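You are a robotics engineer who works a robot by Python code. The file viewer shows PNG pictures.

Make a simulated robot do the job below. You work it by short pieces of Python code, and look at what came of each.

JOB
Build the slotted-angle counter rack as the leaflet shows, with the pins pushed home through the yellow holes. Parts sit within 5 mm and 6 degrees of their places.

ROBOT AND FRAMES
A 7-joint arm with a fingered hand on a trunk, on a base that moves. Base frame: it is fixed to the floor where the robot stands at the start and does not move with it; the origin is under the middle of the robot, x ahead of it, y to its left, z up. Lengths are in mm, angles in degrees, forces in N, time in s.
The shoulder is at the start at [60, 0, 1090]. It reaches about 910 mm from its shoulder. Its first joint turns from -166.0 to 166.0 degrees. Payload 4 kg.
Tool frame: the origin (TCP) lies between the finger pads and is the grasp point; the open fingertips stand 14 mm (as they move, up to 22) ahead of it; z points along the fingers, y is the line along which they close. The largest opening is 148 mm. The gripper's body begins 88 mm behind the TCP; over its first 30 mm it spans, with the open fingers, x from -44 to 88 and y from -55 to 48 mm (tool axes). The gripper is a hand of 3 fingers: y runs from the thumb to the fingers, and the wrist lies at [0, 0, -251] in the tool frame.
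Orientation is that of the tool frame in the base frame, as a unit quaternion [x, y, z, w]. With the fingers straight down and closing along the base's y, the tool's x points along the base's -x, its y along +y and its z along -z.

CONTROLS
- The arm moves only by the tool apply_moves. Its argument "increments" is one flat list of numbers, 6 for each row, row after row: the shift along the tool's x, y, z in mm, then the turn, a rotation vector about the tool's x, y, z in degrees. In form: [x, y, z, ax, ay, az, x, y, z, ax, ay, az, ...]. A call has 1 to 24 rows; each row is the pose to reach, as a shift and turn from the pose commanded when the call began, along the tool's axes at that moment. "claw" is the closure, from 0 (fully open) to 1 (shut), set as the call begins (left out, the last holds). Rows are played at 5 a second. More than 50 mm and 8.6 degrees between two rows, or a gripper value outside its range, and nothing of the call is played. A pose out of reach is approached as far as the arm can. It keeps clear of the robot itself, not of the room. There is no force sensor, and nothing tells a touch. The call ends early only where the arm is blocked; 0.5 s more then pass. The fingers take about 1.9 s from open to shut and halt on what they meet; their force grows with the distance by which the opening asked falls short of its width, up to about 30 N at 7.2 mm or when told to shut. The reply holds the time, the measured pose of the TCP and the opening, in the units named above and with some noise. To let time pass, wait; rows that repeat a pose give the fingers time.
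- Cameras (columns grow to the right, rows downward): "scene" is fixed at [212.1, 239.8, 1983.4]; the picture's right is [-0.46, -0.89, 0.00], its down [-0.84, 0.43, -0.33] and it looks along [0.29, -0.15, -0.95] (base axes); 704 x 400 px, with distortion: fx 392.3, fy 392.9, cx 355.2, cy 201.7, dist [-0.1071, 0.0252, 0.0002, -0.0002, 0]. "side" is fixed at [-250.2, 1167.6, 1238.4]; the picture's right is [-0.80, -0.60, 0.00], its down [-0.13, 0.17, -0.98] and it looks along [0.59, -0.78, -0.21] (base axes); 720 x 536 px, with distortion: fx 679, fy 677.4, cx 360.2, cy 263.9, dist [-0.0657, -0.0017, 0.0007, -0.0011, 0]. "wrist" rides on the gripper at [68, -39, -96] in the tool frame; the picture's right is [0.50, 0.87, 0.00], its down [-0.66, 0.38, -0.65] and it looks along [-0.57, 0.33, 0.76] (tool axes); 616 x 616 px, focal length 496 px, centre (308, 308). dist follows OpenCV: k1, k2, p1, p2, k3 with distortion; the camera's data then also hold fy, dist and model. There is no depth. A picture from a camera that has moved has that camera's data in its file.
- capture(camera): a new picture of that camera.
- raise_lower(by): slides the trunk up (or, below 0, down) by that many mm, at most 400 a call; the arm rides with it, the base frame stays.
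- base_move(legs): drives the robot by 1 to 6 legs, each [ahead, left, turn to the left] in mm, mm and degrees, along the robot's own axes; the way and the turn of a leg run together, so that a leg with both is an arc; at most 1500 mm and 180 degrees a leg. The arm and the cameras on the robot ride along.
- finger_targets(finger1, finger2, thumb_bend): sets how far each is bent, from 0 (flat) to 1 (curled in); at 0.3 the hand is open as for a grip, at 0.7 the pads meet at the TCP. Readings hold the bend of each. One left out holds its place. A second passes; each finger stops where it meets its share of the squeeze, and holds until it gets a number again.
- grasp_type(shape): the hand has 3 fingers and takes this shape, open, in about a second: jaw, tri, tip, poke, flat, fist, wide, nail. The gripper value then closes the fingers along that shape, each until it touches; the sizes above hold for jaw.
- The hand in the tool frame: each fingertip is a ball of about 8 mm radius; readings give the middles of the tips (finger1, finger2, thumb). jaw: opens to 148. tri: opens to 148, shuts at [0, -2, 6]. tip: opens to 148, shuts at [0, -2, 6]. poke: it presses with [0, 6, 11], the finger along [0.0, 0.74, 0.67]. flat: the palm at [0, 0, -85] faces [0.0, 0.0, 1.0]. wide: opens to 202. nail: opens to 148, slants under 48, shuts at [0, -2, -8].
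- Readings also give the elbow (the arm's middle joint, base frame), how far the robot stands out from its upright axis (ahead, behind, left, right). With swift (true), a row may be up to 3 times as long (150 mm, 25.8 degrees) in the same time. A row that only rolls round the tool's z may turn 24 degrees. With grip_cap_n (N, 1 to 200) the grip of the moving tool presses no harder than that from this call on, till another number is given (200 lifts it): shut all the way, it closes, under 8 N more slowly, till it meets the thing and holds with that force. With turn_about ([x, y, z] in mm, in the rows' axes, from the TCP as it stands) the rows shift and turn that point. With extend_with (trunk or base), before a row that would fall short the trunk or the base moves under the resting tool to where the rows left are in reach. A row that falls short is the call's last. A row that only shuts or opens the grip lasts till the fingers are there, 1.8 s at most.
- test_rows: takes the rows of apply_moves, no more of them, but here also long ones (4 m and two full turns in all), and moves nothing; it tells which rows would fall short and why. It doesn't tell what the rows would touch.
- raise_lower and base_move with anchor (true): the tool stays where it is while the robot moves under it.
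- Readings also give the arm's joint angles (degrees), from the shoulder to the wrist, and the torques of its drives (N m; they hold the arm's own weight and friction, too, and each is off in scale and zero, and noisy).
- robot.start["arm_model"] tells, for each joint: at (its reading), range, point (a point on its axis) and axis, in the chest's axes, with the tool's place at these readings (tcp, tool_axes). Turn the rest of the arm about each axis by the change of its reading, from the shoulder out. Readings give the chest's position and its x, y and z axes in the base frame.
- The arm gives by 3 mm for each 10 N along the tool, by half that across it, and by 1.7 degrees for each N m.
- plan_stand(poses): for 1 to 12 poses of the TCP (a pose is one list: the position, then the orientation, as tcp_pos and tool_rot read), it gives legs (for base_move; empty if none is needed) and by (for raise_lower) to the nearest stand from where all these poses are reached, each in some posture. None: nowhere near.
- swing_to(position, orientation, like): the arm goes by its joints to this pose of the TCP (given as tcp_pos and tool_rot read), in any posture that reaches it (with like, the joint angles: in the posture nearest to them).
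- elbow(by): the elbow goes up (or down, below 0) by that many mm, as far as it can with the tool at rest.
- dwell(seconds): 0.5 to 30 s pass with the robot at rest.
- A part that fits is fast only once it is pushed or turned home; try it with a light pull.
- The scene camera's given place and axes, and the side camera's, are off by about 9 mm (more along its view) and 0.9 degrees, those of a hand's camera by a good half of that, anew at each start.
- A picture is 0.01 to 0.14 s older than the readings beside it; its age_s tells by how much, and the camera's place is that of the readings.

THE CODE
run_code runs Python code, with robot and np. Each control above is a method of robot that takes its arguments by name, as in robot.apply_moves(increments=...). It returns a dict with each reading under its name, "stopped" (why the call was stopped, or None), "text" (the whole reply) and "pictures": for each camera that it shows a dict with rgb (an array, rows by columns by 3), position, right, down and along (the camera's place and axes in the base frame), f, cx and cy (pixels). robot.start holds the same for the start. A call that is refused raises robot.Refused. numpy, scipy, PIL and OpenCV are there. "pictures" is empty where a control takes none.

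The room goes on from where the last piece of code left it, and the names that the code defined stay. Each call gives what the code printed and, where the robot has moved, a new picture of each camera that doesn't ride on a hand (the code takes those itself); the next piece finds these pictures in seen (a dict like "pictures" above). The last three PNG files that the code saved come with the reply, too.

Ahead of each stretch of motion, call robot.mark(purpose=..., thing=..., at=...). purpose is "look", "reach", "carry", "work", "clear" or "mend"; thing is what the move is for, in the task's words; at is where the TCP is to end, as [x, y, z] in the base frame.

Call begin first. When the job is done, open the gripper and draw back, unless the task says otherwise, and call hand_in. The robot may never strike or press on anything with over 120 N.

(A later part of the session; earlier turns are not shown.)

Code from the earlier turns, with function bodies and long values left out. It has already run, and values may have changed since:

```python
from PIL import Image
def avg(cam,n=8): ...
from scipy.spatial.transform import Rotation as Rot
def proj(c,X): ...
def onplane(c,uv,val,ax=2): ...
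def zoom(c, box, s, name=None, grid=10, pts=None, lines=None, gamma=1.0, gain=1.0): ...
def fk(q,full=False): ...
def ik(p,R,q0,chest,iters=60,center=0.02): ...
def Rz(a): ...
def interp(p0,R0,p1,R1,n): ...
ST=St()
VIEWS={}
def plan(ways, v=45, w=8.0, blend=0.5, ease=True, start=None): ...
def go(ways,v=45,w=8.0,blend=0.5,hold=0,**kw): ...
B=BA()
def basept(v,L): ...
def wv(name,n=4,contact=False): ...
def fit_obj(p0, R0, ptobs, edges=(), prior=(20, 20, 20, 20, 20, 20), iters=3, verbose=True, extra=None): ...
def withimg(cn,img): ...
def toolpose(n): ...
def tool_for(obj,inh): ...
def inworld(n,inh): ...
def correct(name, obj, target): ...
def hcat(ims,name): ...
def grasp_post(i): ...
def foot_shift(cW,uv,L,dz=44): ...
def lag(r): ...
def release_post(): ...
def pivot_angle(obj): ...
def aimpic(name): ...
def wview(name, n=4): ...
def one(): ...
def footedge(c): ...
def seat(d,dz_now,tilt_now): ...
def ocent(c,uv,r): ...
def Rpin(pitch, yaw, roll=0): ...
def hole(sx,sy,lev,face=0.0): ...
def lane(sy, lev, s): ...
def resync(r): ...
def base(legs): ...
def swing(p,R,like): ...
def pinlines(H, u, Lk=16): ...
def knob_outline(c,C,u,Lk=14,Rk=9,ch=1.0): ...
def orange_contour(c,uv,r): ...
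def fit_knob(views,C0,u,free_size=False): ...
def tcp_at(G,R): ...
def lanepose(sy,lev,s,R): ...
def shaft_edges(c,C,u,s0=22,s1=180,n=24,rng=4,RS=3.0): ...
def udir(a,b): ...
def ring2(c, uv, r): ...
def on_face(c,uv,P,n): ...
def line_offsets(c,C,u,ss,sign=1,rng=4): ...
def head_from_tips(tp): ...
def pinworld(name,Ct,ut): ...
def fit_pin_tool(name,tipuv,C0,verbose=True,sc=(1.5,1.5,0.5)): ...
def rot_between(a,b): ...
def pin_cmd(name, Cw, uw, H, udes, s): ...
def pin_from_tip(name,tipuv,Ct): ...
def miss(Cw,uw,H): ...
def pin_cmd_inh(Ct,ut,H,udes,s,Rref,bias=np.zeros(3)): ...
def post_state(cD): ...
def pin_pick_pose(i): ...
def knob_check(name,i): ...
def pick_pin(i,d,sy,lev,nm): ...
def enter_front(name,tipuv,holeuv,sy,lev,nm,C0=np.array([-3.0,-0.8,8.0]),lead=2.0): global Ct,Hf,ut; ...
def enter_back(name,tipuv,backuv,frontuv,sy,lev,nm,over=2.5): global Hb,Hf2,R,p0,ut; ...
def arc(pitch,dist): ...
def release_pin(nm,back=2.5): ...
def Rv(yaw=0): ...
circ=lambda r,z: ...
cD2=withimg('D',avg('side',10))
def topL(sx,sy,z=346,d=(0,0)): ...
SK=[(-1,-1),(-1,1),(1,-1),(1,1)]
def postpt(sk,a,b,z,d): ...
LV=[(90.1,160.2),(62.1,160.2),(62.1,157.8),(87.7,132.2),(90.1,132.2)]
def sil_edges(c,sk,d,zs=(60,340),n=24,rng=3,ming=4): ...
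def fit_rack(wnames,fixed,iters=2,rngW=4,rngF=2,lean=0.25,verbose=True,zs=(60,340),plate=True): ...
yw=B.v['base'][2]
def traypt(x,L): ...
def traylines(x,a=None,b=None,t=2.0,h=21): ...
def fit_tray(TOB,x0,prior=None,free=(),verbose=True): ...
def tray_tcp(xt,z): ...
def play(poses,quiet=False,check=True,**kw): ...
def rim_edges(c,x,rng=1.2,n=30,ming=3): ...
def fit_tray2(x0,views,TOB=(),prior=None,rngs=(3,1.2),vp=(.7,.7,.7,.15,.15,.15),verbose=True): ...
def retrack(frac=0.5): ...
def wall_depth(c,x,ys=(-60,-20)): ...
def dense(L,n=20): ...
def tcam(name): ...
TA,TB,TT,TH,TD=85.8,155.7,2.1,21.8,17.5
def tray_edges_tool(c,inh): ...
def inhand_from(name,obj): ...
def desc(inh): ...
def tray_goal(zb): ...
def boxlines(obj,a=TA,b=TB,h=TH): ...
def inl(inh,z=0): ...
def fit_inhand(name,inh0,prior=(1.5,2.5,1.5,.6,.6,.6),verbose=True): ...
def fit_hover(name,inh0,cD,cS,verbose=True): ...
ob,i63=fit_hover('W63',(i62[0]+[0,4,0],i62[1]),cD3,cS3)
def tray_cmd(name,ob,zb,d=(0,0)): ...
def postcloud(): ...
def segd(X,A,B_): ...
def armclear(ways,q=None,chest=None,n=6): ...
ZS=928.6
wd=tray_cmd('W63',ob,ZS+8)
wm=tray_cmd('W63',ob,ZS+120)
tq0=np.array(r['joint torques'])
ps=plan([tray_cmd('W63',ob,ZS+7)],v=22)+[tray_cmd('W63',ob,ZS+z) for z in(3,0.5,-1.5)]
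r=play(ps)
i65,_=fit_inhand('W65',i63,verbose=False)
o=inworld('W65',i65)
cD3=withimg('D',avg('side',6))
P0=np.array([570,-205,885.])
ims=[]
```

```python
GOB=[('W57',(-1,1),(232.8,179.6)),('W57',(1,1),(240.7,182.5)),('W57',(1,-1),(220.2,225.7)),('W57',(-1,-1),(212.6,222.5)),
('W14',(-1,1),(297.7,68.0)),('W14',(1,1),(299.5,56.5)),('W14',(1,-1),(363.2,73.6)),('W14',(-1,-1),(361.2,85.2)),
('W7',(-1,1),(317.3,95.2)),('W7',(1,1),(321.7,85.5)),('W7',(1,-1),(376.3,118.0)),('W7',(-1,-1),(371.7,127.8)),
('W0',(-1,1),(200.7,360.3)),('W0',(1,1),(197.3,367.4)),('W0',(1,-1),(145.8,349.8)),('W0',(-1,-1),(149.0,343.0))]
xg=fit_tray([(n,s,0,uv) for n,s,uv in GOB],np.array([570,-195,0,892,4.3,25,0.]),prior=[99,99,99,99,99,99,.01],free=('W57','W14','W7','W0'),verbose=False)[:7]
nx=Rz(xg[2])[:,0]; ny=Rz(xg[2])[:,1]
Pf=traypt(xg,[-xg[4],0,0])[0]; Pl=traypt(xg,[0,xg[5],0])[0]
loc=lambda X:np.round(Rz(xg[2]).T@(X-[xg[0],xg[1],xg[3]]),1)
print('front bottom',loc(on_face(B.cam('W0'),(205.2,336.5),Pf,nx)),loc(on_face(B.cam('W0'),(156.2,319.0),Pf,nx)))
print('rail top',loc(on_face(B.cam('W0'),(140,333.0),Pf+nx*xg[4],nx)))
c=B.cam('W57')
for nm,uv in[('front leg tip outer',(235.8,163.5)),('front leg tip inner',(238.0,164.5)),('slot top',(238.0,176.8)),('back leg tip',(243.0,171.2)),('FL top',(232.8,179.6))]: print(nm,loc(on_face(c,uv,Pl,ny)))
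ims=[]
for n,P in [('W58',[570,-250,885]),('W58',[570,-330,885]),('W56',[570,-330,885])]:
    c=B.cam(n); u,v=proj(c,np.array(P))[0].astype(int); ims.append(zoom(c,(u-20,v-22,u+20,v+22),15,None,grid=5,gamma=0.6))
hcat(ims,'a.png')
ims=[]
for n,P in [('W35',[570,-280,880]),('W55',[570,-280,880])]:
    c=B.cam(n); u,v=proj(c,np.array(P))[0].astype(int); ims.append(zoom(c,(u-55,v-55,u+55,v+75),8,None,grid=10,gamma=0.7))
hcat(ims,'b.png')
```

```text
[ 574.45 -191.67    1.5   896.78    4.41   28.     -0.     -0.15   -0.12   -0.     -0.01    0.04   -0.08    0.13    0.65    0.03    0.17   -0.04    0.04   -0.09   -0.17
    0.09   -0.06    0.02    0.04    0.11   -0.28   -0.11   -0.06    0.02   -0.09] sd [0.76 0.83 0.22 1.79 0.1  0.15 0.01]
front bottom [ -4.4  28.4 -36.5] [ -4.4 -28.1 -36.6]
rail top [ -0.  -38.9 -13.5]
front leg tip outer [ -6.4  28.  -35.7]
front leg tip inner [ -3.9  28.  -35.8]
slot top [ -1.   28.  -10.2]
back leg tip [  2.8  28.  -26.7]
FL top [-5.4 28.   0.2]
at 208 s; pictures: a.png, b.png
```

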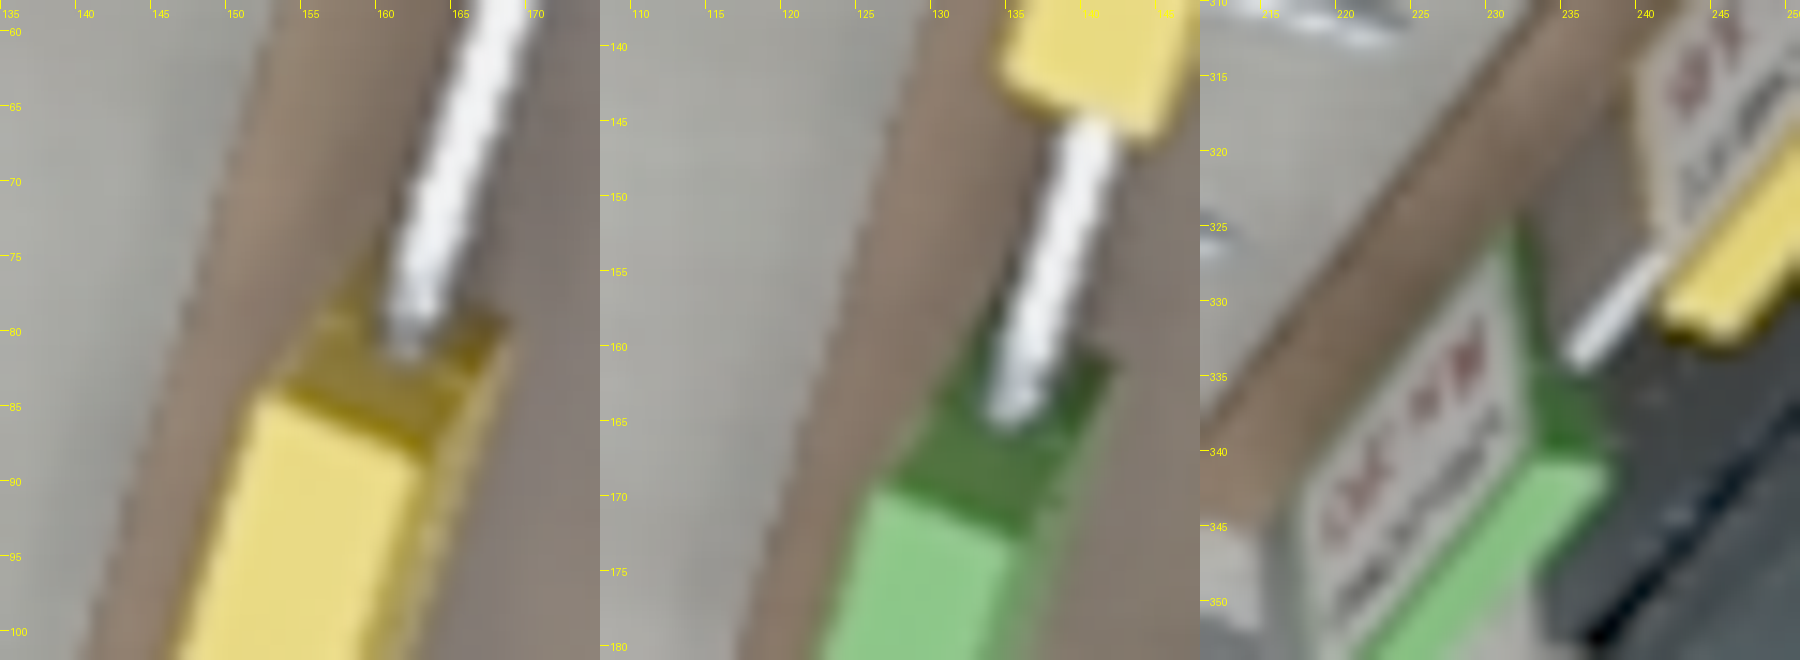

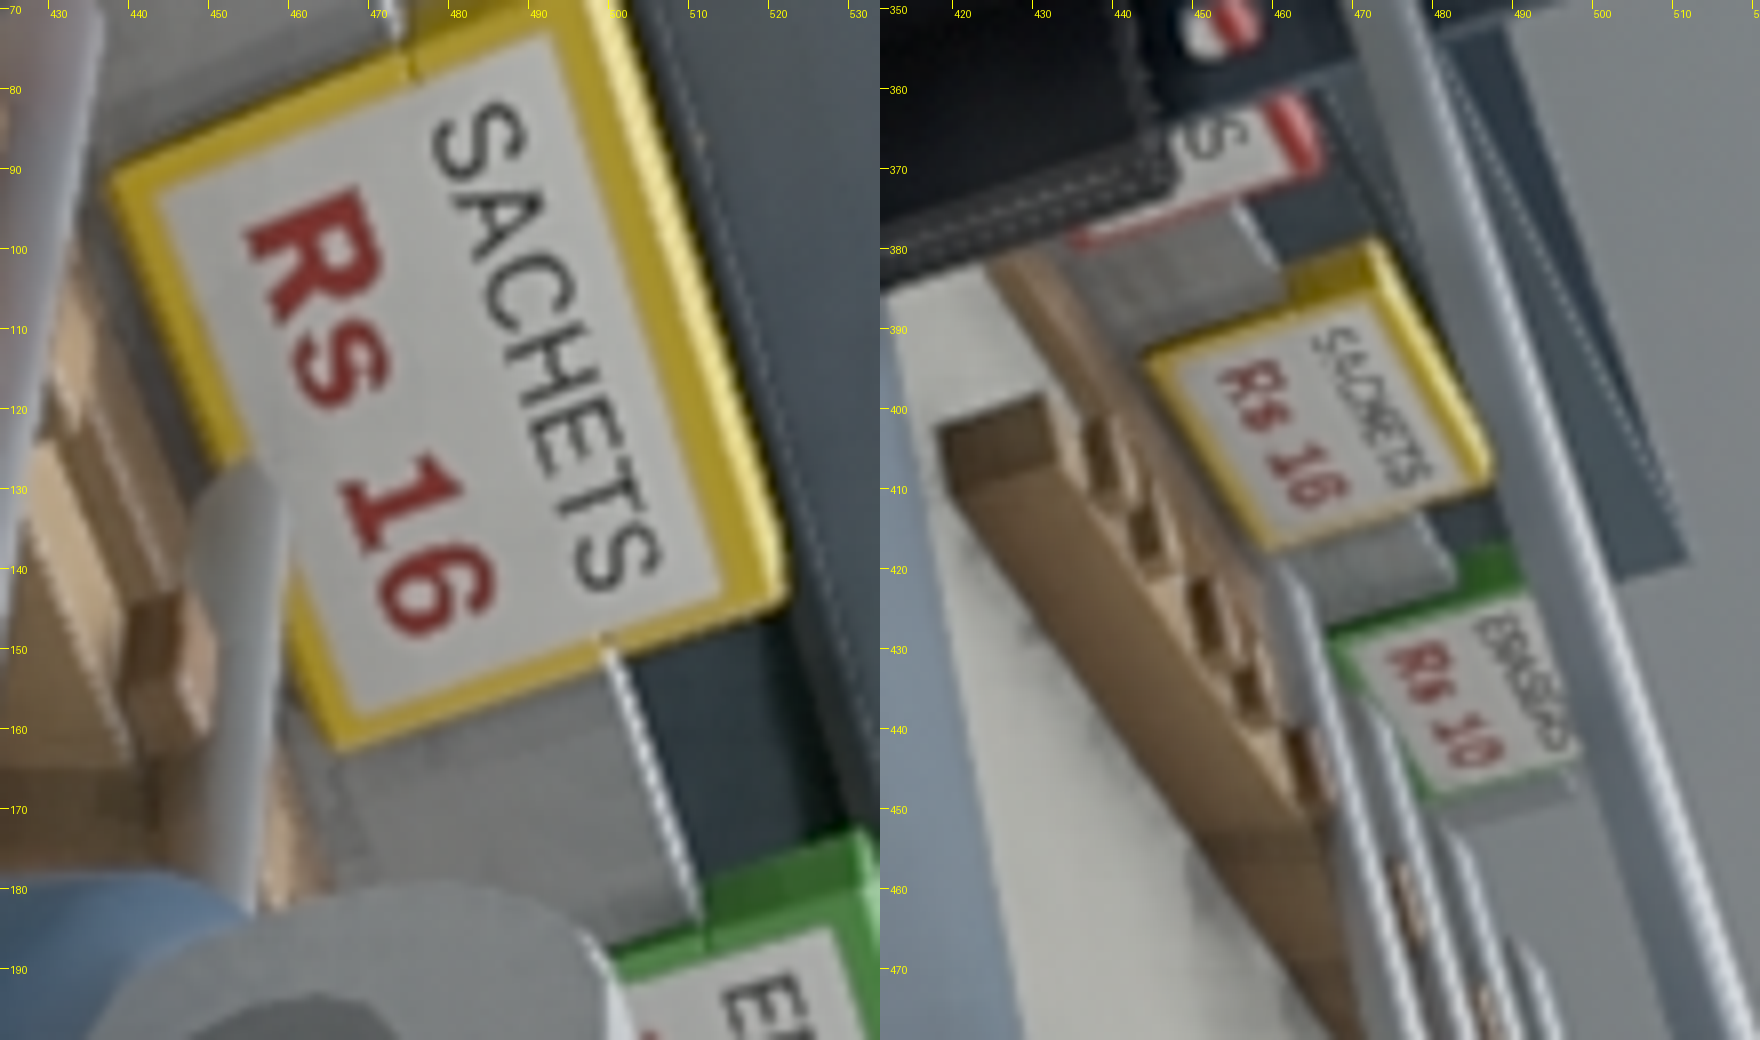

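```python
FD=[np.array([.866,.5,0]),np.array([-.866,.5,0]),np.array([0,-1.,0])]
def handspheres(r):
    zt=np.interp(r,[10,30,55,82,92,100,109],[6,6,9,6,0,-5,-11]); S=[]
    d=(np.interp(r,[15,30,82,109],[28,39,76,93]),np.interp(r,[15,82,109],[-12,-14,-26])); m=(np.interp(r,[15,30,82,109],[49,55,64,72]),np.interp(r,[15,82,109],[-42,-44,-52]))
    for f in FD:
        for (a,z),R_ in [((r,zt),9.5),(d,11),(((d[0]+m[0])/2,(d[1]+m[1])/2),10),(m,12),(((m[0]+33)/2,(m[1]-88)/2),11)]: S.append(np.r_[f*a+[0,0,z],R_])
    S+=[[0,0,-112,52],[0,0,-160,40],[0,0,-205,42],[0,0,-251,48],[76,-44,-104,22],[55,-32,-108,10]]
    return np.array(S,float)
def handclear(ps,r,X=None,extra=None):
    X=postcloud() if X is None else X; out=[]
    for k,(p,R) in enumerate(ps):
        S=handspheres(r(k) if callable(r) else r)
        if extra is not None: S=np.r_[S,extra]
        C=p+S[:,:3]@R.T; d=np.linalg.norm(C[:,None]-X[None],axis=2).min(1)-S[:,3]; out.append((round(d.min()),int(d.argmin())))
    return out
def postcloud():
    X=[]
    for sk in SK:
        for a,b in LV+[(76,160.2),(90.1,146)]: X.append(postpt(sk,a,b,np.linspace(46,346,31),(0,0)))
    return np.concatenate(X)
c57=B.cam('W57')
print('2nd tray FL',onplane(c57,(302.7,132.0),894.2),'front edge',onplane(c57,(285.5,164.5),894.2))
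print('yellow',[onplane(B.cam('W58'),uv,896.8) for uv in[(152.0,84.2),(163.2,88.6),(145.4,146.7),(134.6,142.6)]])
print('green',[onplane(B.cam('W58'),uv,896.8) for uv in[(126.0,169.2),(136.0,173.0)]])
def tag_grip(x,depth=7.0,off=3.5):
    R=Rv(120+x[2]); return np.array([x[0],x[1],x[3]-depth+6])+Rz(x[2])[:,0]*off,R
pg,Rg=tag_grip(xg); print(pg,Rg@FD[0])
p0=ST.p.copy(); R0=ST.R.copy()
ways=[(p0+[0,0,70],Rv(yw+8)),(np.array([470,5,1160.]),Rv(60)),(np.array([490,-40,1238.]),Rv(80)),(np.array([565,-180,1238.]),Rv(112)),(pg+[0,-6,260],Rg),(pg+[0,0,48],Rg)]
ST.p=p0+[0,0,22]; ps=plan(ways,v=45,w=8,blend=0.5); ST.p=p0
print(len(ps),handclear(ps,lambda k:max(28,95-10*k)))
armclear(ways+[(pg,Rg)])
```

```text
2nd tray FL [605.67 -88.11 894.2 ] front edge [ 606.94 -124.73  894.2 ]
yellow [array([ 569.91, -249.14,  896.8 ]), array([ 579.14, -247.97,  896.8 ]), array([ 581.36, -304.12,  896.8 ]), array([ 571.79, -305.14,  896.8 ])]
green [array([ 572.2 , -334.01,  896.8 ]), array([ 581.39, -333.19,  896.8 ])]
[ 577.95 -191.58  895.78] [-1.   -0.03  0.  ]
22 [(44, 5), (56, 5), (65, 5), (73, 6), (76, 15), (73, 15), (74, 15), (80, 15), (65, 11), (50, 10), (37, 10), (27, 10), (28, 0), (34, 0), (53, 0), (61, 1), (55, 15), (41, 15), (39, 15), (38, 15), (37, 15), (37, 15)]
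[ 452.   37. 1005.] q [ -5.  31.  40. 105. -25.  53.  46.] ik 0.0 axis dist upper/fore [175. 109.] elbow [ 284. -184. 1424.]
[ 470.    5. 1160.] q [ 11.  23.  56.  91. -19.  77. -13.] ik 0.0 axis dist upper/fore [206. 152.] elbow [ 242. -223. 1452.]
[ 490.  -40. 1238.] q [ 16.  20.  56.  79. -17.  89. -42.] ik 0.0 axis dist upper/fore [233. 241.] elbow [ 229. -233. 1458.]
[ 565. -180. 1238.] q [ 27.  28.  52.  69. -21.  93. -92.] ik 0.0 axis dist upper/fore [235. 277.] elbow [ 259. -278. 1438.]
[ 578. -198. 1156.] q [  30.   30.   50.   80.  -23.   80. -102.] ik 0.0 axis dist upper/fore [234. 229.] elbow [ 268. -294. 1429.]
[ 578. -192.  944.] q [ 25.  45.  41.  97. -36.  52. -91.] ik 0.0 axis dist upper/fore [207.  88.] elbow [ 332. -312. 1369.]
[ 578. -192.  896.] q [ 24.  50.  39.  98. -41.  48. -88.] ik 0.0 axis dist upper/fore [197.  88.] elbow [ 351. -316. 1344.]
at 208 s; pictures: none, as the robot has not moved
```

```python
robot.mark(purpose='clear',thing='first tray',at=list(np.round(p0+[0,0,22])))
r=play([(p0+[0,0,z],R0) for z in(1.5,5,11,22)],claw=0.15); print(r['fingertips'])
retrack(0.3)
robot.mark(purpose='reach',thing='red tag',at=list(np.round(pg)))
r=go(ways,v=45,w=8,blend=0.5,claw=0.80); print(r['fingertips'])
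wv('W66',n=6); c66=B.cam('W66')
GA,GB,GH,GS,GL=4.4,28.0,36.0,12.5,27.0
def taglines(obj):
    p,R=obj
    L=[[[-GA,-GB,0],[GA,-GB,0],[GA,GB,0],[-GA,GB,0],[-GA,-GB,0]],[[-GA,-GB,0],[-GA,-GB,-GH],[-GA,GB,-GH],[-GA,GB,0]],[[-GA,-GB,-GH],[-2.2,-GB,-GH],[-2.2,-GB,-GS],[2.2,-GB,-GS],[2.2,-GB,-GL],[GA,-GB,-GL],[GA,-GB,0]]]
    return [p+np.array(l,float)@R.T for l in L]
tag0=(np.array([xg[0],xg[1],xg[3]]),Rz(xg[2]))
zoom(c66,(150,0,480,330),4,'a.png',grid=20,lines=taglines(tag0),gamma=0.8)
cD3=withimg('D',avg('side',6))
zoom(cD3,(335,235,520,345),8,'b.png',gamma=0.7,grid=10,lines=[dense(L[::20][[3,2]],5) for L in boxlines(tray_goal(ZS))][:0]+boxlines(tray_goal(ZS))[:1])
```

```text
t=209.1 stop=None tcp=[452.6  36.9 958.4] err=[ 0.75 -0.38  1.81] rot_err=[-0.21  0.46 -0.07] w=169.9 q=[ -8.  36.  36. 106. -26.  49.  55.]
[[78.5, 45.2, 0.6], [-78.9, 45.6, -1.2], [-0.2, -91.5, 0.0]]
t=214.1 stop=None tcp=[ 575.9 -191.8  943.1] err=[-2.05 -0.22 -0.68] rot_err=[ 0.05  0.25 -0.06] w=40.5 q=[ 34.  52.  56.  97. -50.  59. -82.]
[[24.0, 14.3, 6.8], [-23.8, 13.2, 6.0], [-0.2, -27.8, 5.8]]
settled after 2 captures 1.6
at 214 s; pictures: scene, side, a.png, b.png
```

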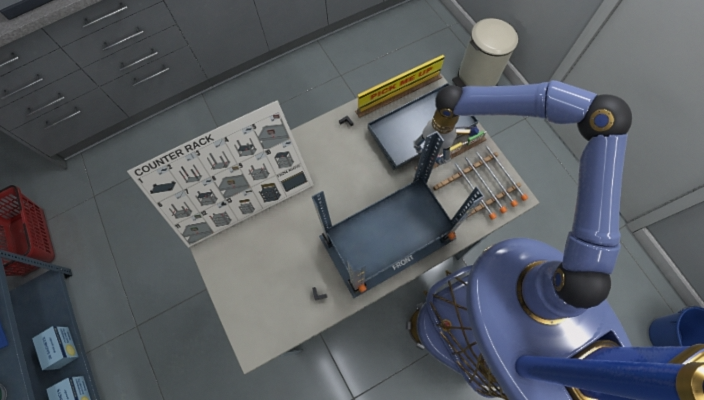

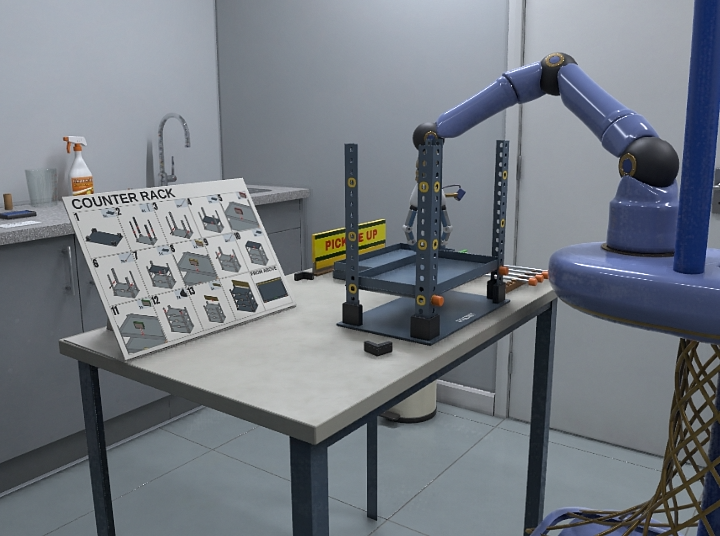

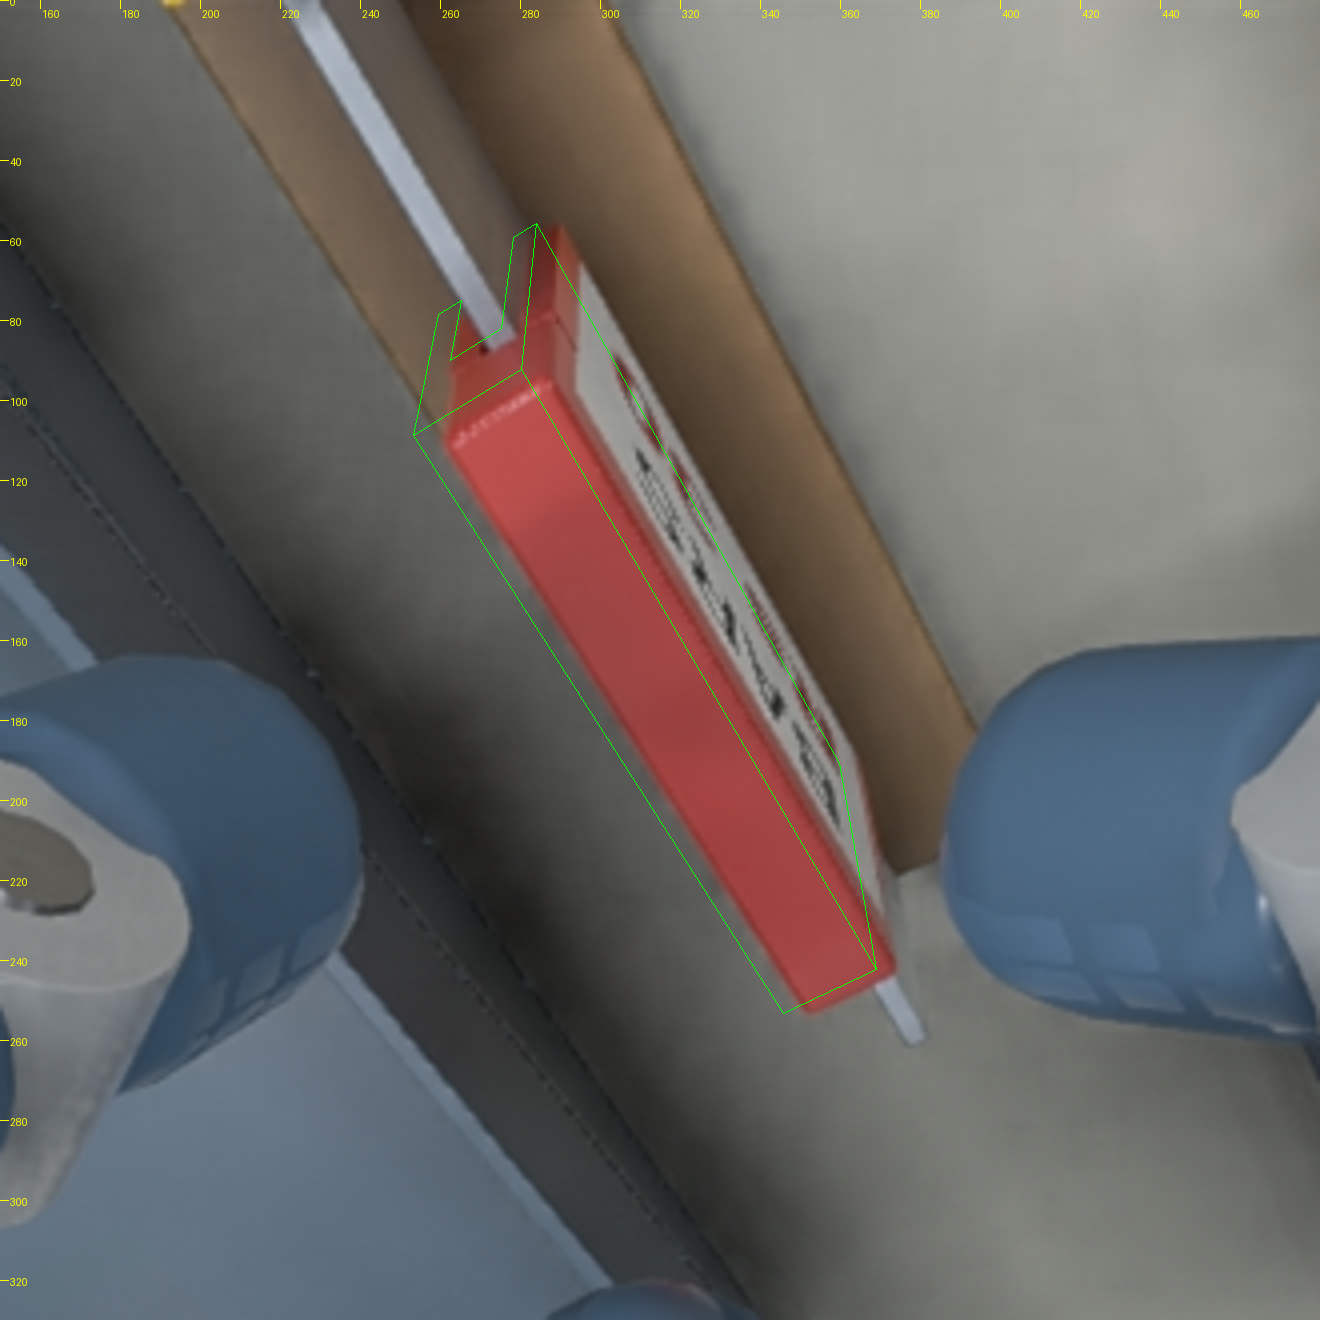

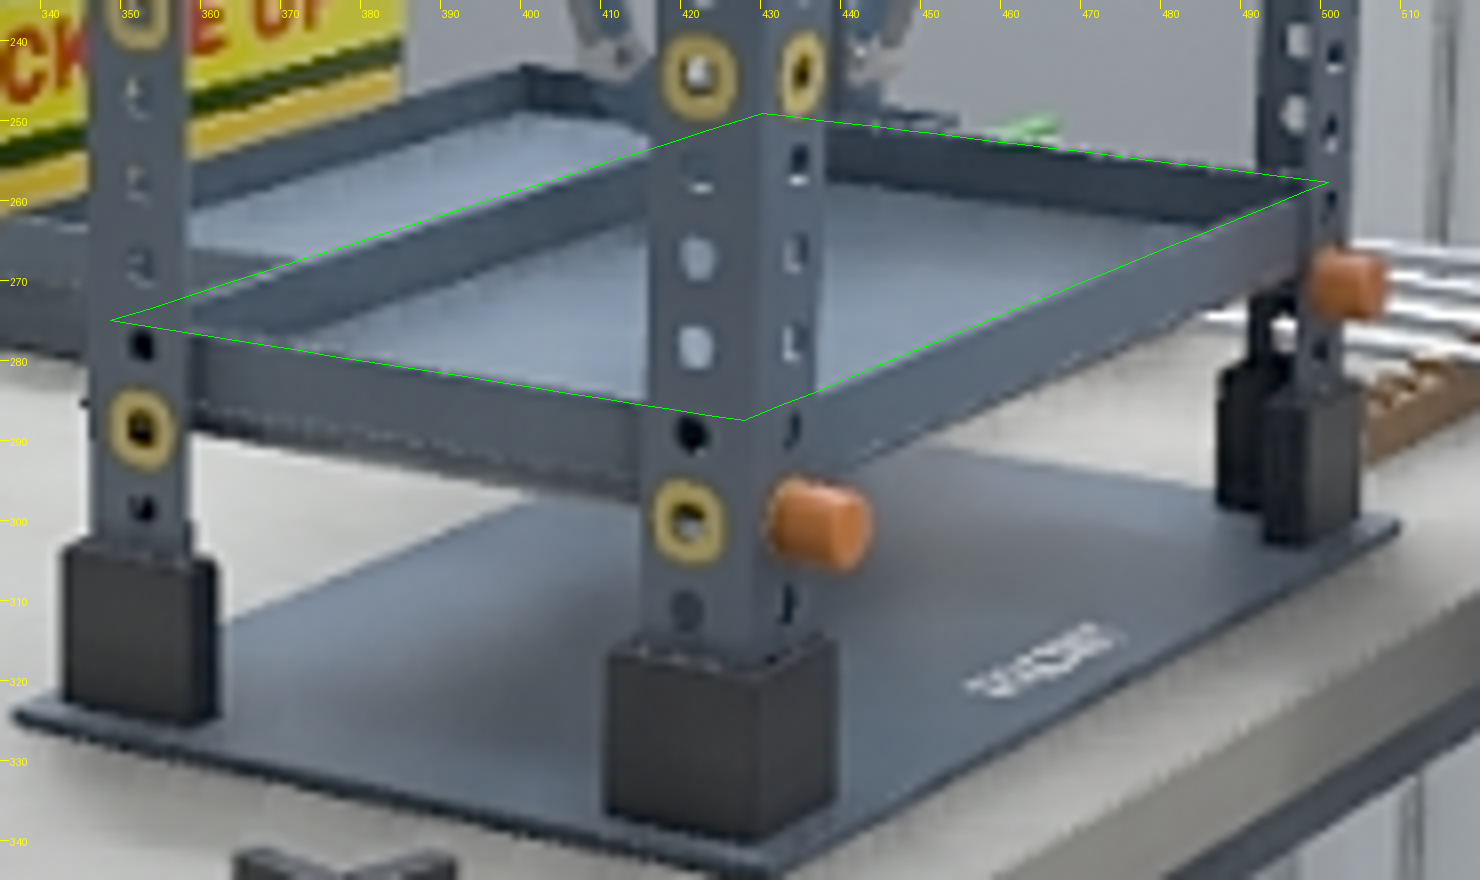

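```python
def post_shift(cA,cB,verbose=True):
    # sideways shift (mm, + = picture right) of each post's outline between two side pictures
    for sk in SK:
        o=[]
        for zs in((130,200),(210,270),(280,340)):
            v=[]
            EA=sil_edges(cA,sk,(0,0),zs=zs,n=8,rng=2.5); EB=sil_edges(cB,sk,(0,0),zs=zs,n=8,rng=3.5)
            for a in EA:
                for b in EB:
                    if a[1:3]==b[1:3] and len(a[3])>4 and len(b[3])>4:
                        f=lambda e,c:np.median((e[4]-proj(c,postpt(sk,e[1],e[2],e[3],(0,0))))[:,0])
                        v.append((f(b,cB)-f(a,cA))*((postpt(sk,90,160,np.array([200.]),(0,0))[0]-cA['position'])@cA['along'])/cA['f'])
            o.append(np.round(v,1).tolist())
        print(sk,o)
post_shift(cD2,cD3)
a=zoom(cD2,(335,130,520,215),9,None,grid=10); b=zoom(cD3,(335,130,520,215),9,None,grid=10)
im=Image.new('RGB',(a.width,a.height*2)); im.paste(a,(0,0)); im.paste(b,(0,a.height)); im.save('a.png')
zoom(c66,(245,45,315,125),14,'b.png',grid=5,gamma=0.6)
```

```text
(-1, -1) [[1.2, 1.3], [1.6, 1.8], [2.6, 2.2]]
(-1, 1) [[2.1], [2.7], [0.3]]
(1, -1) [[0.4, 0.0], [0.6, 0.0], [0.8, 0.4]]
(1, 1) [[-0.0, 0.1], [-0.1, 0.0], [-0.0, -0.2]]
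at 214 s; pictures: a.png, b.png
```

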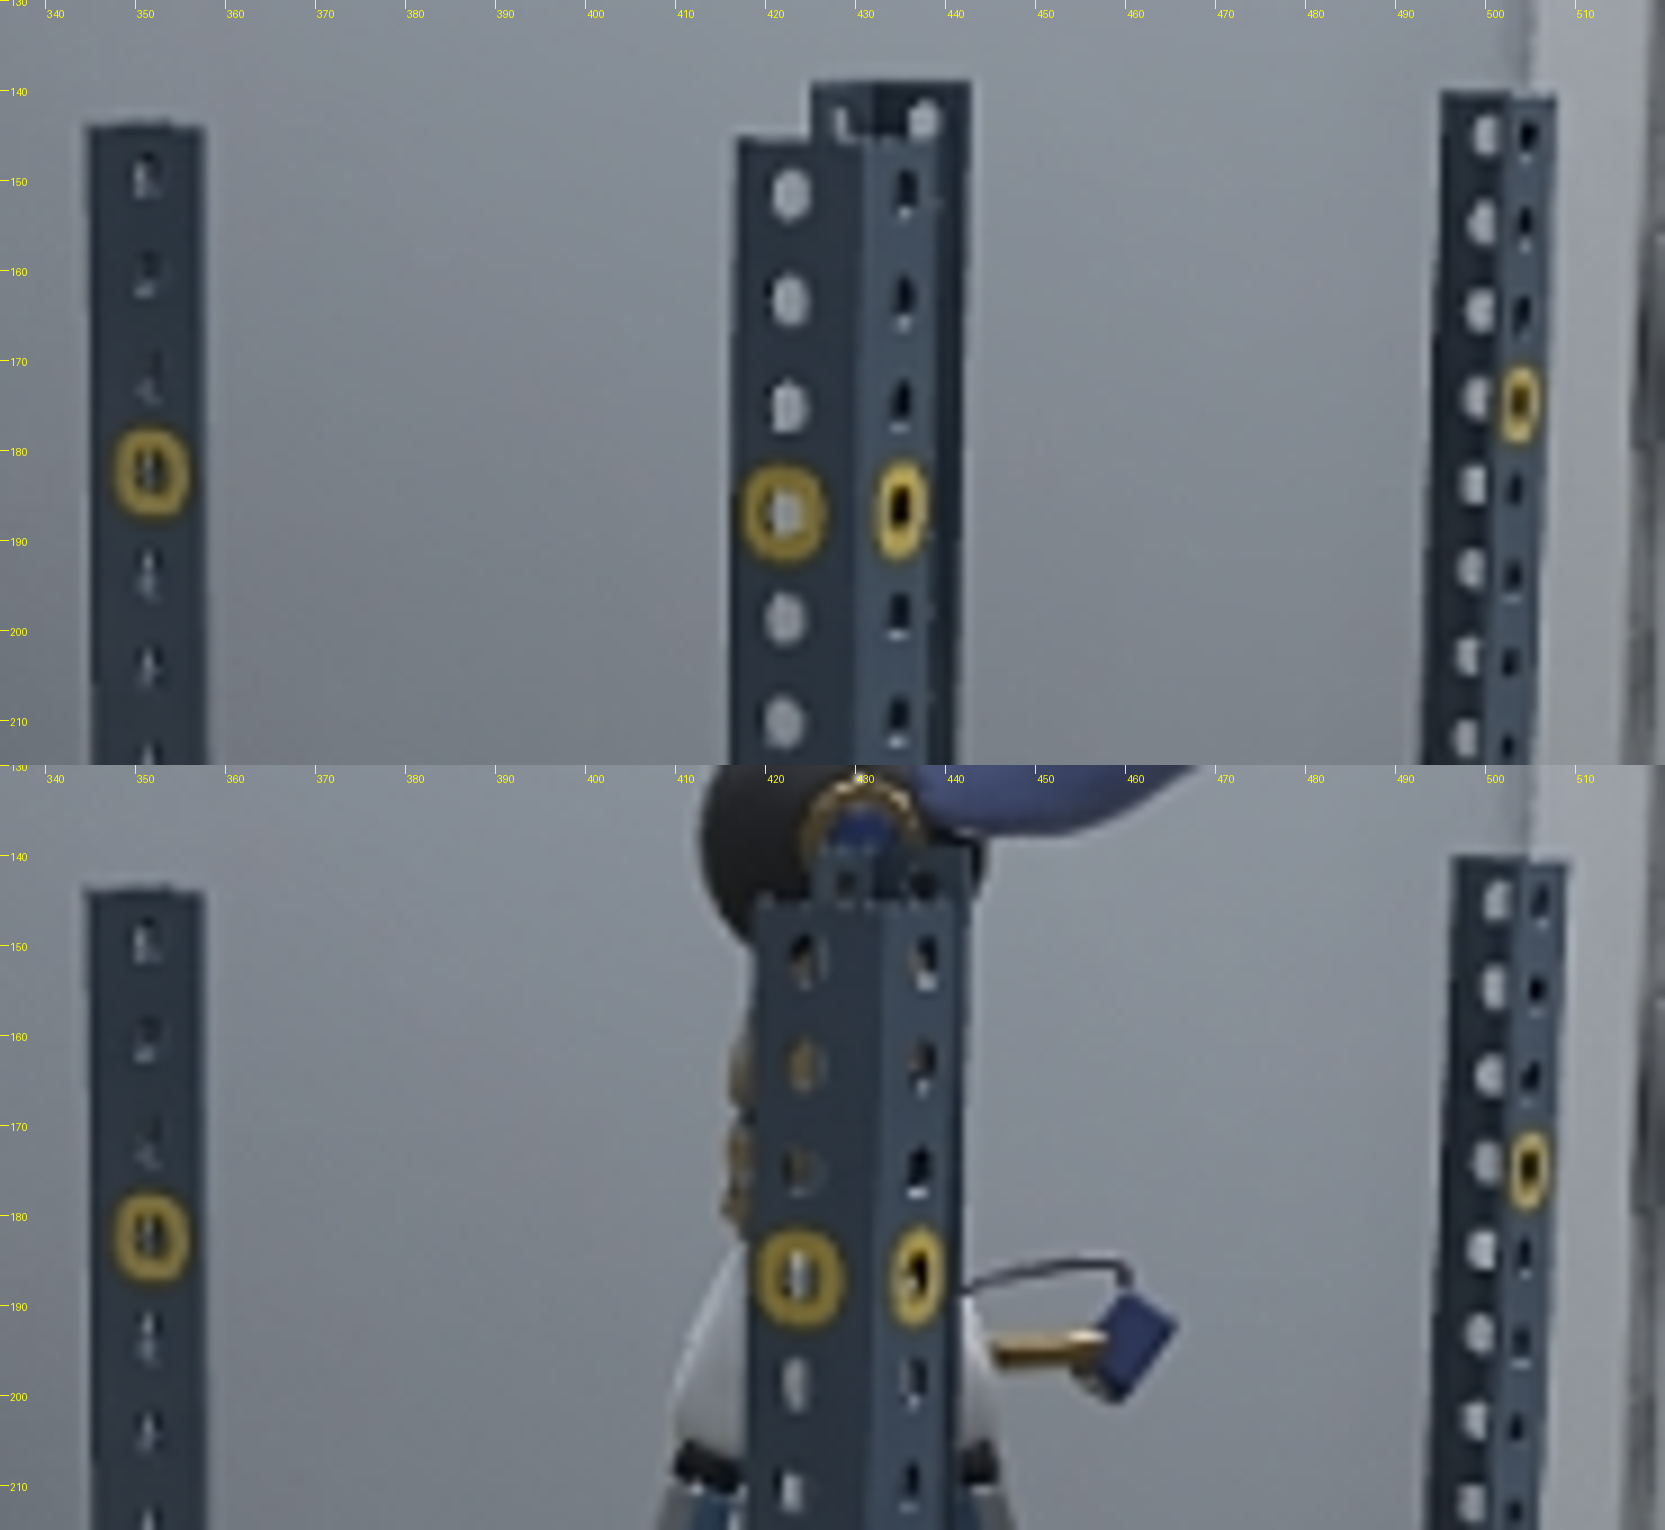

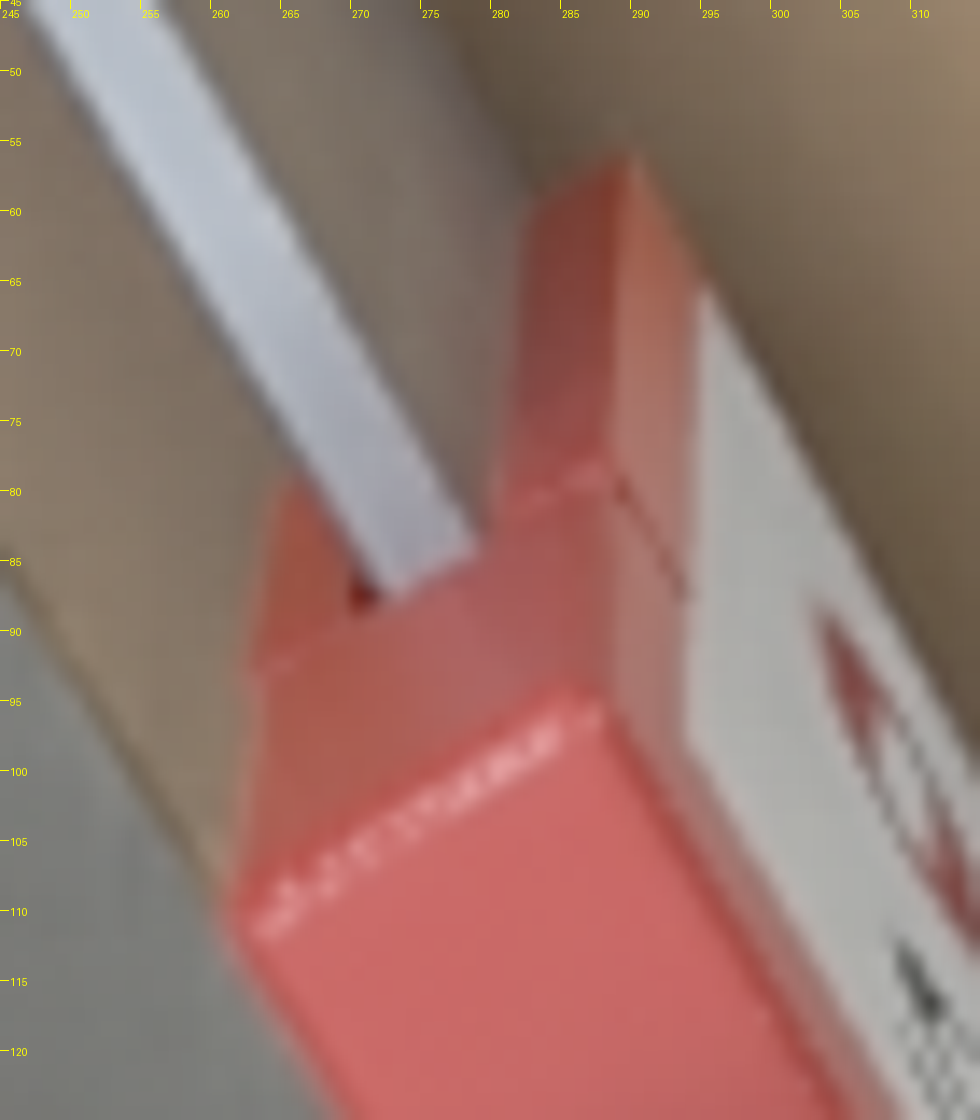

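```python
TGP=[[-GA,-GB,0],[GA,-GB,0],[GA,GB,0],[-GA,GB,0],[-GA,-GB,-GH]]
uv=[(287.2,93.3),(260.3,109.8),(351.2,253.7),(374.3,243.3),(290.0,55.5)]
tag1=fit_obj(tag0[0],tag0[1],[(c66,np.array(TGP),np.array(uv),0.5)],prior=(2,2,1.5,.5,1.5,1))
print(tag1[0],np.degrees(Rot.from_matrix(tag1[1]).as_rotvec()))
for nm,u in[('front leg inner bottom',(283.0,59.5)),('slot top back',(269.8,89.3)),('slot top front',(280.3,83.0)),('back leg bottom outer',(264.7,80.0)),('rail back',(272.5,88)),('rail front',(279.2,84))]:
    X=on_face(c66,u,tag1[0]-tag1[1][:,1]*GB,tag1[1][:,1]); print(nm,np.round(tag1[1].T@(X-tag1[0]),1))
print('stack front wall',[onplane(c66,u,894.2).round(1) for u in[(150,142),(172,167),(232,245),(295,322)]])
print(toolpose('W66')[0]-ST.p)
```

```text
pts 5 mean [-0.01 -0.  ] max 0.24
sd [0.11 0.15 0.4  0.24 0.31 0.17]
[ 572.91 -190.67  897.06] [-0.29  0.3   1.34]
front leg inner bottom [ -1.7 -28.  -36.8]
slot top back [  2.  -28.  -13.3]
slot top front [ -1.6 -28.  -13.1]
back leg bottom outer [  4.7 -28.  -26.3]
rail back [  1.1 -28.  -12.9]
rail front [ -1.3 -28.  -12.8]
stack front wall [array([ 612. , -225.4,  894.2]), array([ 611.3, -216.1,  894.2]), array([ 611.4, -183.8,  894.2]), array([ 610.2, -142.1,  894.2])]
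[-1.03 -0.11 -0.34]
at 214 s; pictures: none, as the robot has not moved
```

```python
def grip_cmd(name,tag,depth=7.0,off=3.5,yaw=120):
    y_=np.degrees(np.arctan2(tag[1][1,0],tag[1][0,0])); R=Rv(yaw+y_); p=tag[0]+[0,0,6-depth]+Rz(y_)[:,0]*off
    return correct(name,toolpose(name),(p,R))
pg,Rg=grip_cmd('W66',tag1)
r=go([(pg+[0,0,20],Rg),(pg,Rg)],v=16,blend=0.2)
r=play([(pg,Rg)],claw=1.0); print(r['fingertips'])
wv('W67',n=3)
robot.mark(purpose='carry',thing='red tag',at=[349,35,962])
r=go([(pg+[0,0,34],Rg)],v=12); print(r['fingertips'])
wv('W68',n=4)
ig=inhand_from('W67',tag1)
a=zoom(tcam('W67'),(170,60,470,400),3,None,grid=20,lines=taglines(ig),gamma=0.8); b=zoom(tcam('W68'),(170,60,470,400),3,None,grid=20,lines=taglines(ig),gamma=0.8); hcat([a,b],'a.png')
```

```text
t=215.3 stop=None tcp=[ 577.5 -189.2  895.8] err=[ 0.06  1.28 -0.6 ] rot_err=[-0.09  0.09 -0.05] w=40.5 q=[ 32.  56.  52.  98. -54.  54. -79.]
t=217.0 stop=None tcp=[ 577.9 -191.9  898.3] err=[ 0.46 -1.42  1.9 ] rot_err=[-0.17 -0.05 -0.05] w=2.7 q=[ 31.  56.  52.  98. -54.  54. -79.]
[[14.7, 8.8, 5.7], [-9.4, 4.1, 6.0], [-0.2, -8.9, 6.6]]
settled after 2 captures 2.2
t=218.2 stop=None tcp=[ 576.  -191.3  931.4] err=[-1.44 -0.82  1.  ] rot_err=[-0.17 -0.05 -0.05] w=3.4 q=[ 33.  52.  54.  98. -51.  57. -81.]
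[[12.3, 8.7, 5.3], [-6.5, 1.2, 4.8], [0.6, -7.3, 5.7]]
settled after 3 captures 3.2
at 218 s; pictures: scene, side, a.png
```

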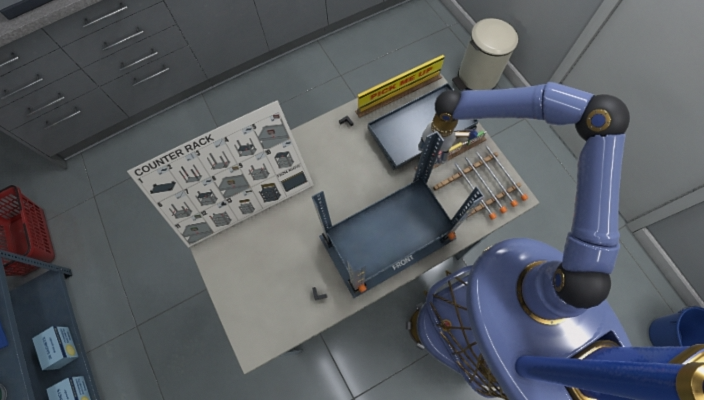

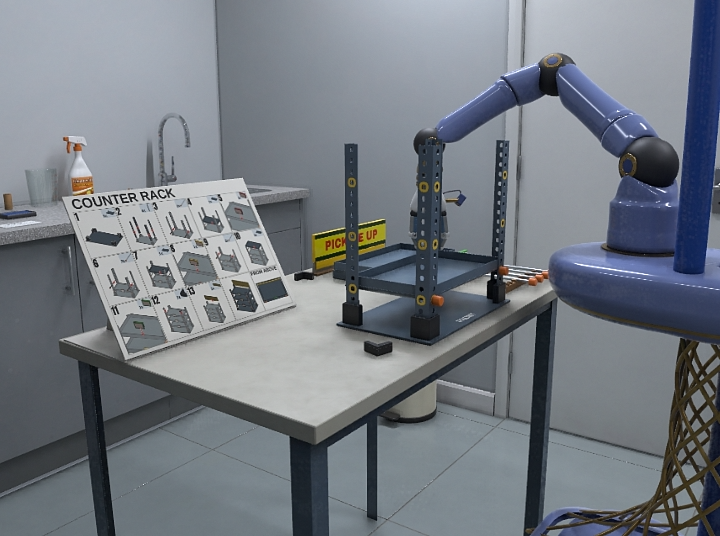

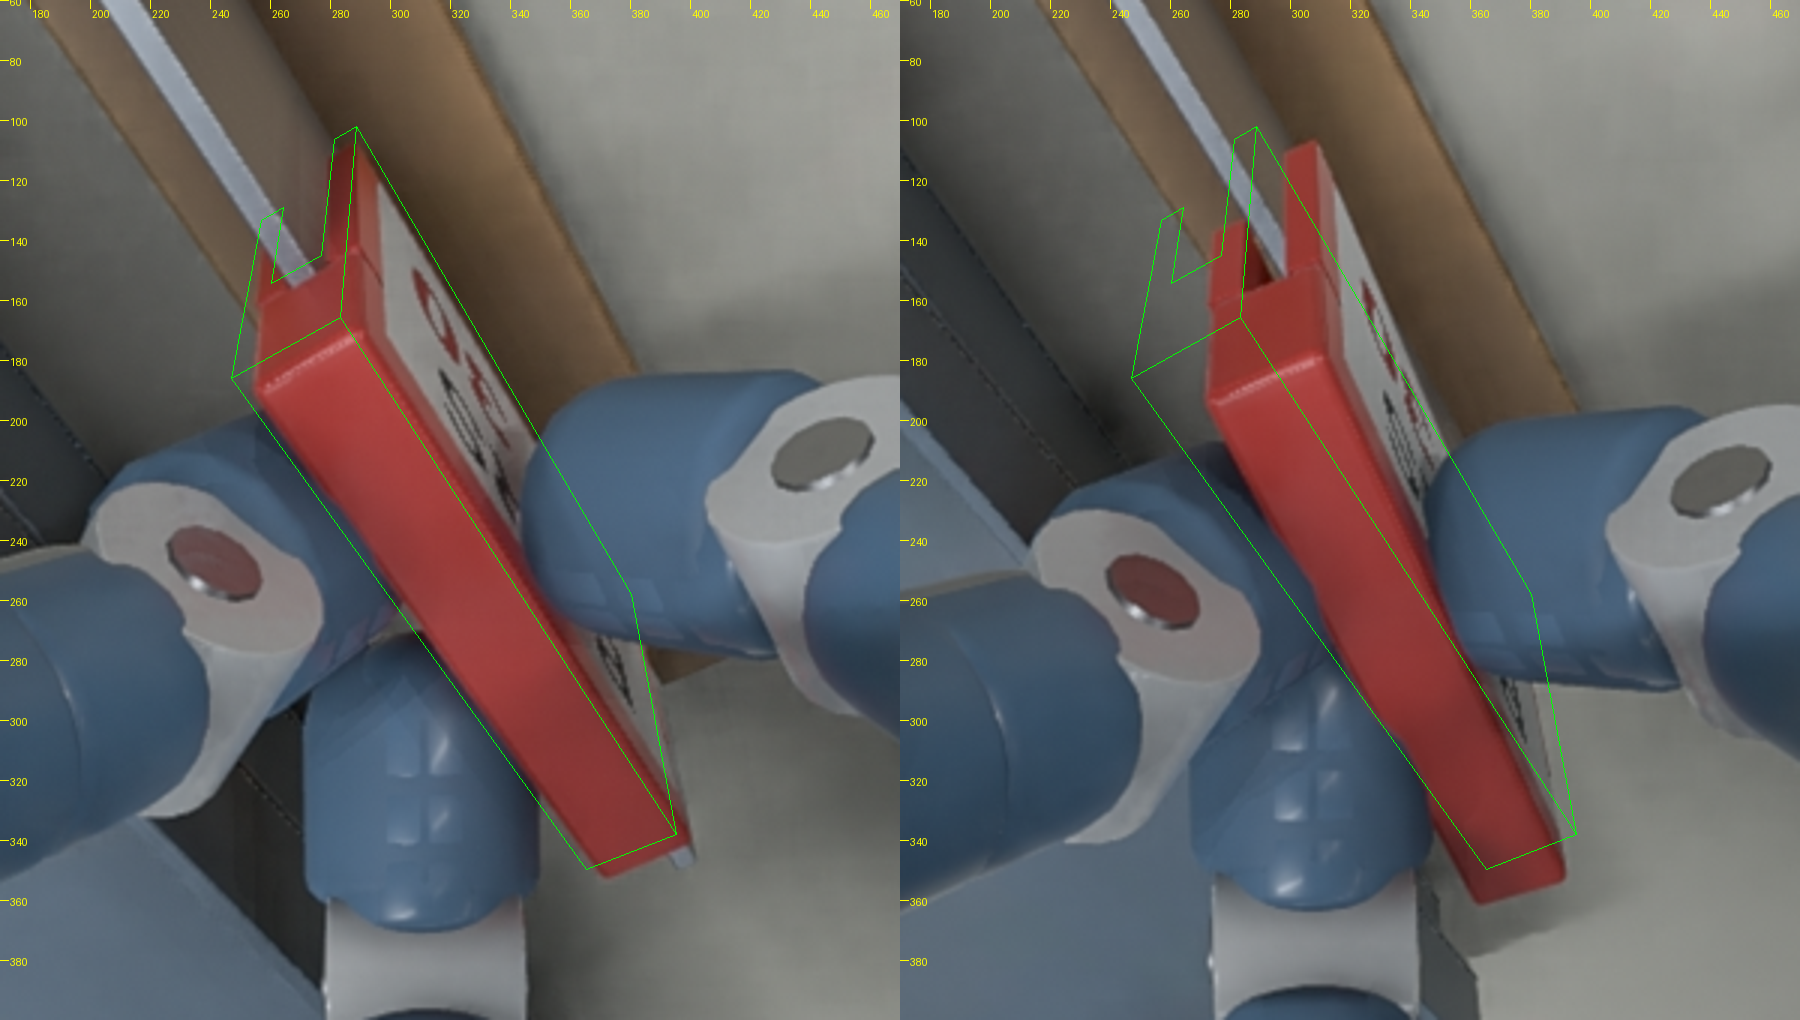

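```python
GH,GS,GL=36.5,13.0,26.3
def taglines(obj):
    p,R=obj
    L=[[[-GA,-GB,0],[GA,-GB,0],[GA,GB,0],[-GA,GB,0],[-GA,-GB,0]],[[-GA,-GB,0],[-GA,-GB,-GH],[-GA,GB,-GH],[-GA,GB,0]],[[-GA,-GB,-GH],[-1.75,-GB,-GH],[-1.75,-GB,-GS],[1.75,-GB,-GS],[1.75,-GB,-GL],[GA,-GB,-GL],[GA,-GB,0]]]
    return [p+np.array(l,float)@R.T for l in L]
TGP=np.array([[-GA,-GB,0],[GA,-GB,0],[GA,GB,0],[-GA,GB,0],[-GA,-GB,-GH],[GA,-GB,-GL]])
def sat(im): return im.max(2)-im.min(2)
def fit_tag(name,i0,uv,idx=None,edges=True,verbose=True):
    c=tcam(name); idx=list(range(len(uv))) if idx is None else idx
    return fit_obj(i0[0],i0[1],[(c,TGP[idx],np.array(uv),0.6)],prior=(4,4,4,8,8,10),verbose=verbose)
i68=fit_tag('W68',ig,[(311.5,174.0),(271.3,193.0),(363.0,362.5),(392.5,353.5),(309.3,106.0),(274.7,137.5)])
def reldesc(i,i0): return np.round(i0[1].T@(i[0]-i0[0]),1),np.round(np.degrees(Rot.from_matrix(i0[1].T@i[1]).as_rotvec()),1)
print(reldesc(i68,ig))
def tag_goal(lev,dx=0,dz=0,dy=0,xr=-84.7):
    return basept(B.v,[xr+dx,dy,0])[0]*[1,1,0]+[0,0,ZS+100*lev+TH+GS+dz],Rz(yw)
ph,Rh=tool_for(tag_goal(0,-4,34),i68); print(ph)
ways=[(np.array([577,-194,1170.]),Rg),(np.array([562,-178,1268.]),Rg),(np.array([470,-55,1268.]),Rh),(ph+[30,-10,215],Rh),(ph+[0,0,90],Rh),(ph,Rh)]
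ps=plan(ways,v=45,w=8,blend=0.5)
tagS=np.array([np.r_[i68[0]+i68[1]@[0,y,z],9] for y in(-24,0,24) for z in(-5,-31)])
print(len(ps),handclear(ps,14,extra=tagS)); armclear(ways)
r=play(ps); print(r['fingertips'])
wv('W69',n=5)
zoom(tcam('W69'),(120,0,520,420),3.3,'a.png',grid=20,lines=taglines(i68),gamma=0.8)
```

```text
pts 6 mean [0.05 0.07] max 1.65
sd [0.19 0.12 0.3  0.3  0.36 0.21]
(array([-1.3,  2.5,  2.7]), array([-1. , -0.5, -6.8]))
[349.68  33.28 994.94]
20 [(36, 15), (36, 15), (37, 15), (37, 15), (47, 15), (56, 25), (49, 26), (43, 26), (34, 26), (35, 24), (42, 22), (69, 22), (85, 22), (84, 22), (79, 19), (45, 19), (29, 19), (32, 19), (32, 19), (32, 19)]
[ 577. -194. 1170.] q [ 36.  35.  64.  79. -32.  85. -95.] ik 0.0 axis dist upper/fore [222.  90.] elbow [ 277. -321. 1417.]
[ 562. -178. 1268.] q [ 27.  29.  57.  63. -24.  99. -99.] ik 0.0 axis dist upper/fore [233. 254.] elbow [ 264. -281. 1436.]
[ 470.  -55. 1268.] q [ 23.  16.  59.  79. -13.  92. -93.] ik 0.0 axis dist upper/fore [238. 293.] elbow [ 203. -238. 1470.]
[ 380.   23. 1210.] q [ 18.   6.  63.  98.  -5.  79. -83.] ik 0.0 axis dist upper/fore [254. 277.] elbow [ 150. -211. 1484.]
[ 350.   33. 1085.] q [ 11.  12.  61. 117. -11.  57. -73.] ik 0.0 axis dist upper/fore [254. 184.] elbow [ 179. -210. 1477.]
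[350.  33. 995.] q [  0.  23.  52. 124. -25.  44. -61.] ik 0.0 axis dist upper/fore [227. 122.] elbow [ 241. -198. 1453.]
t=222.7 stop=None tcp=[348.8  33.6 995.1] err=[-0.88  0.32  0.16] rot_err=[0.22 0.12 0.04] w=3.5 q=[  9.  28.  63. 124. -33.  47. -54.]
[[10.6, 10.0, 4.7], [-5.5, 0.9, 3.9], [0.3, -6.6, 5.5]]
at 223 s; pictures: scene, side, a.png
```

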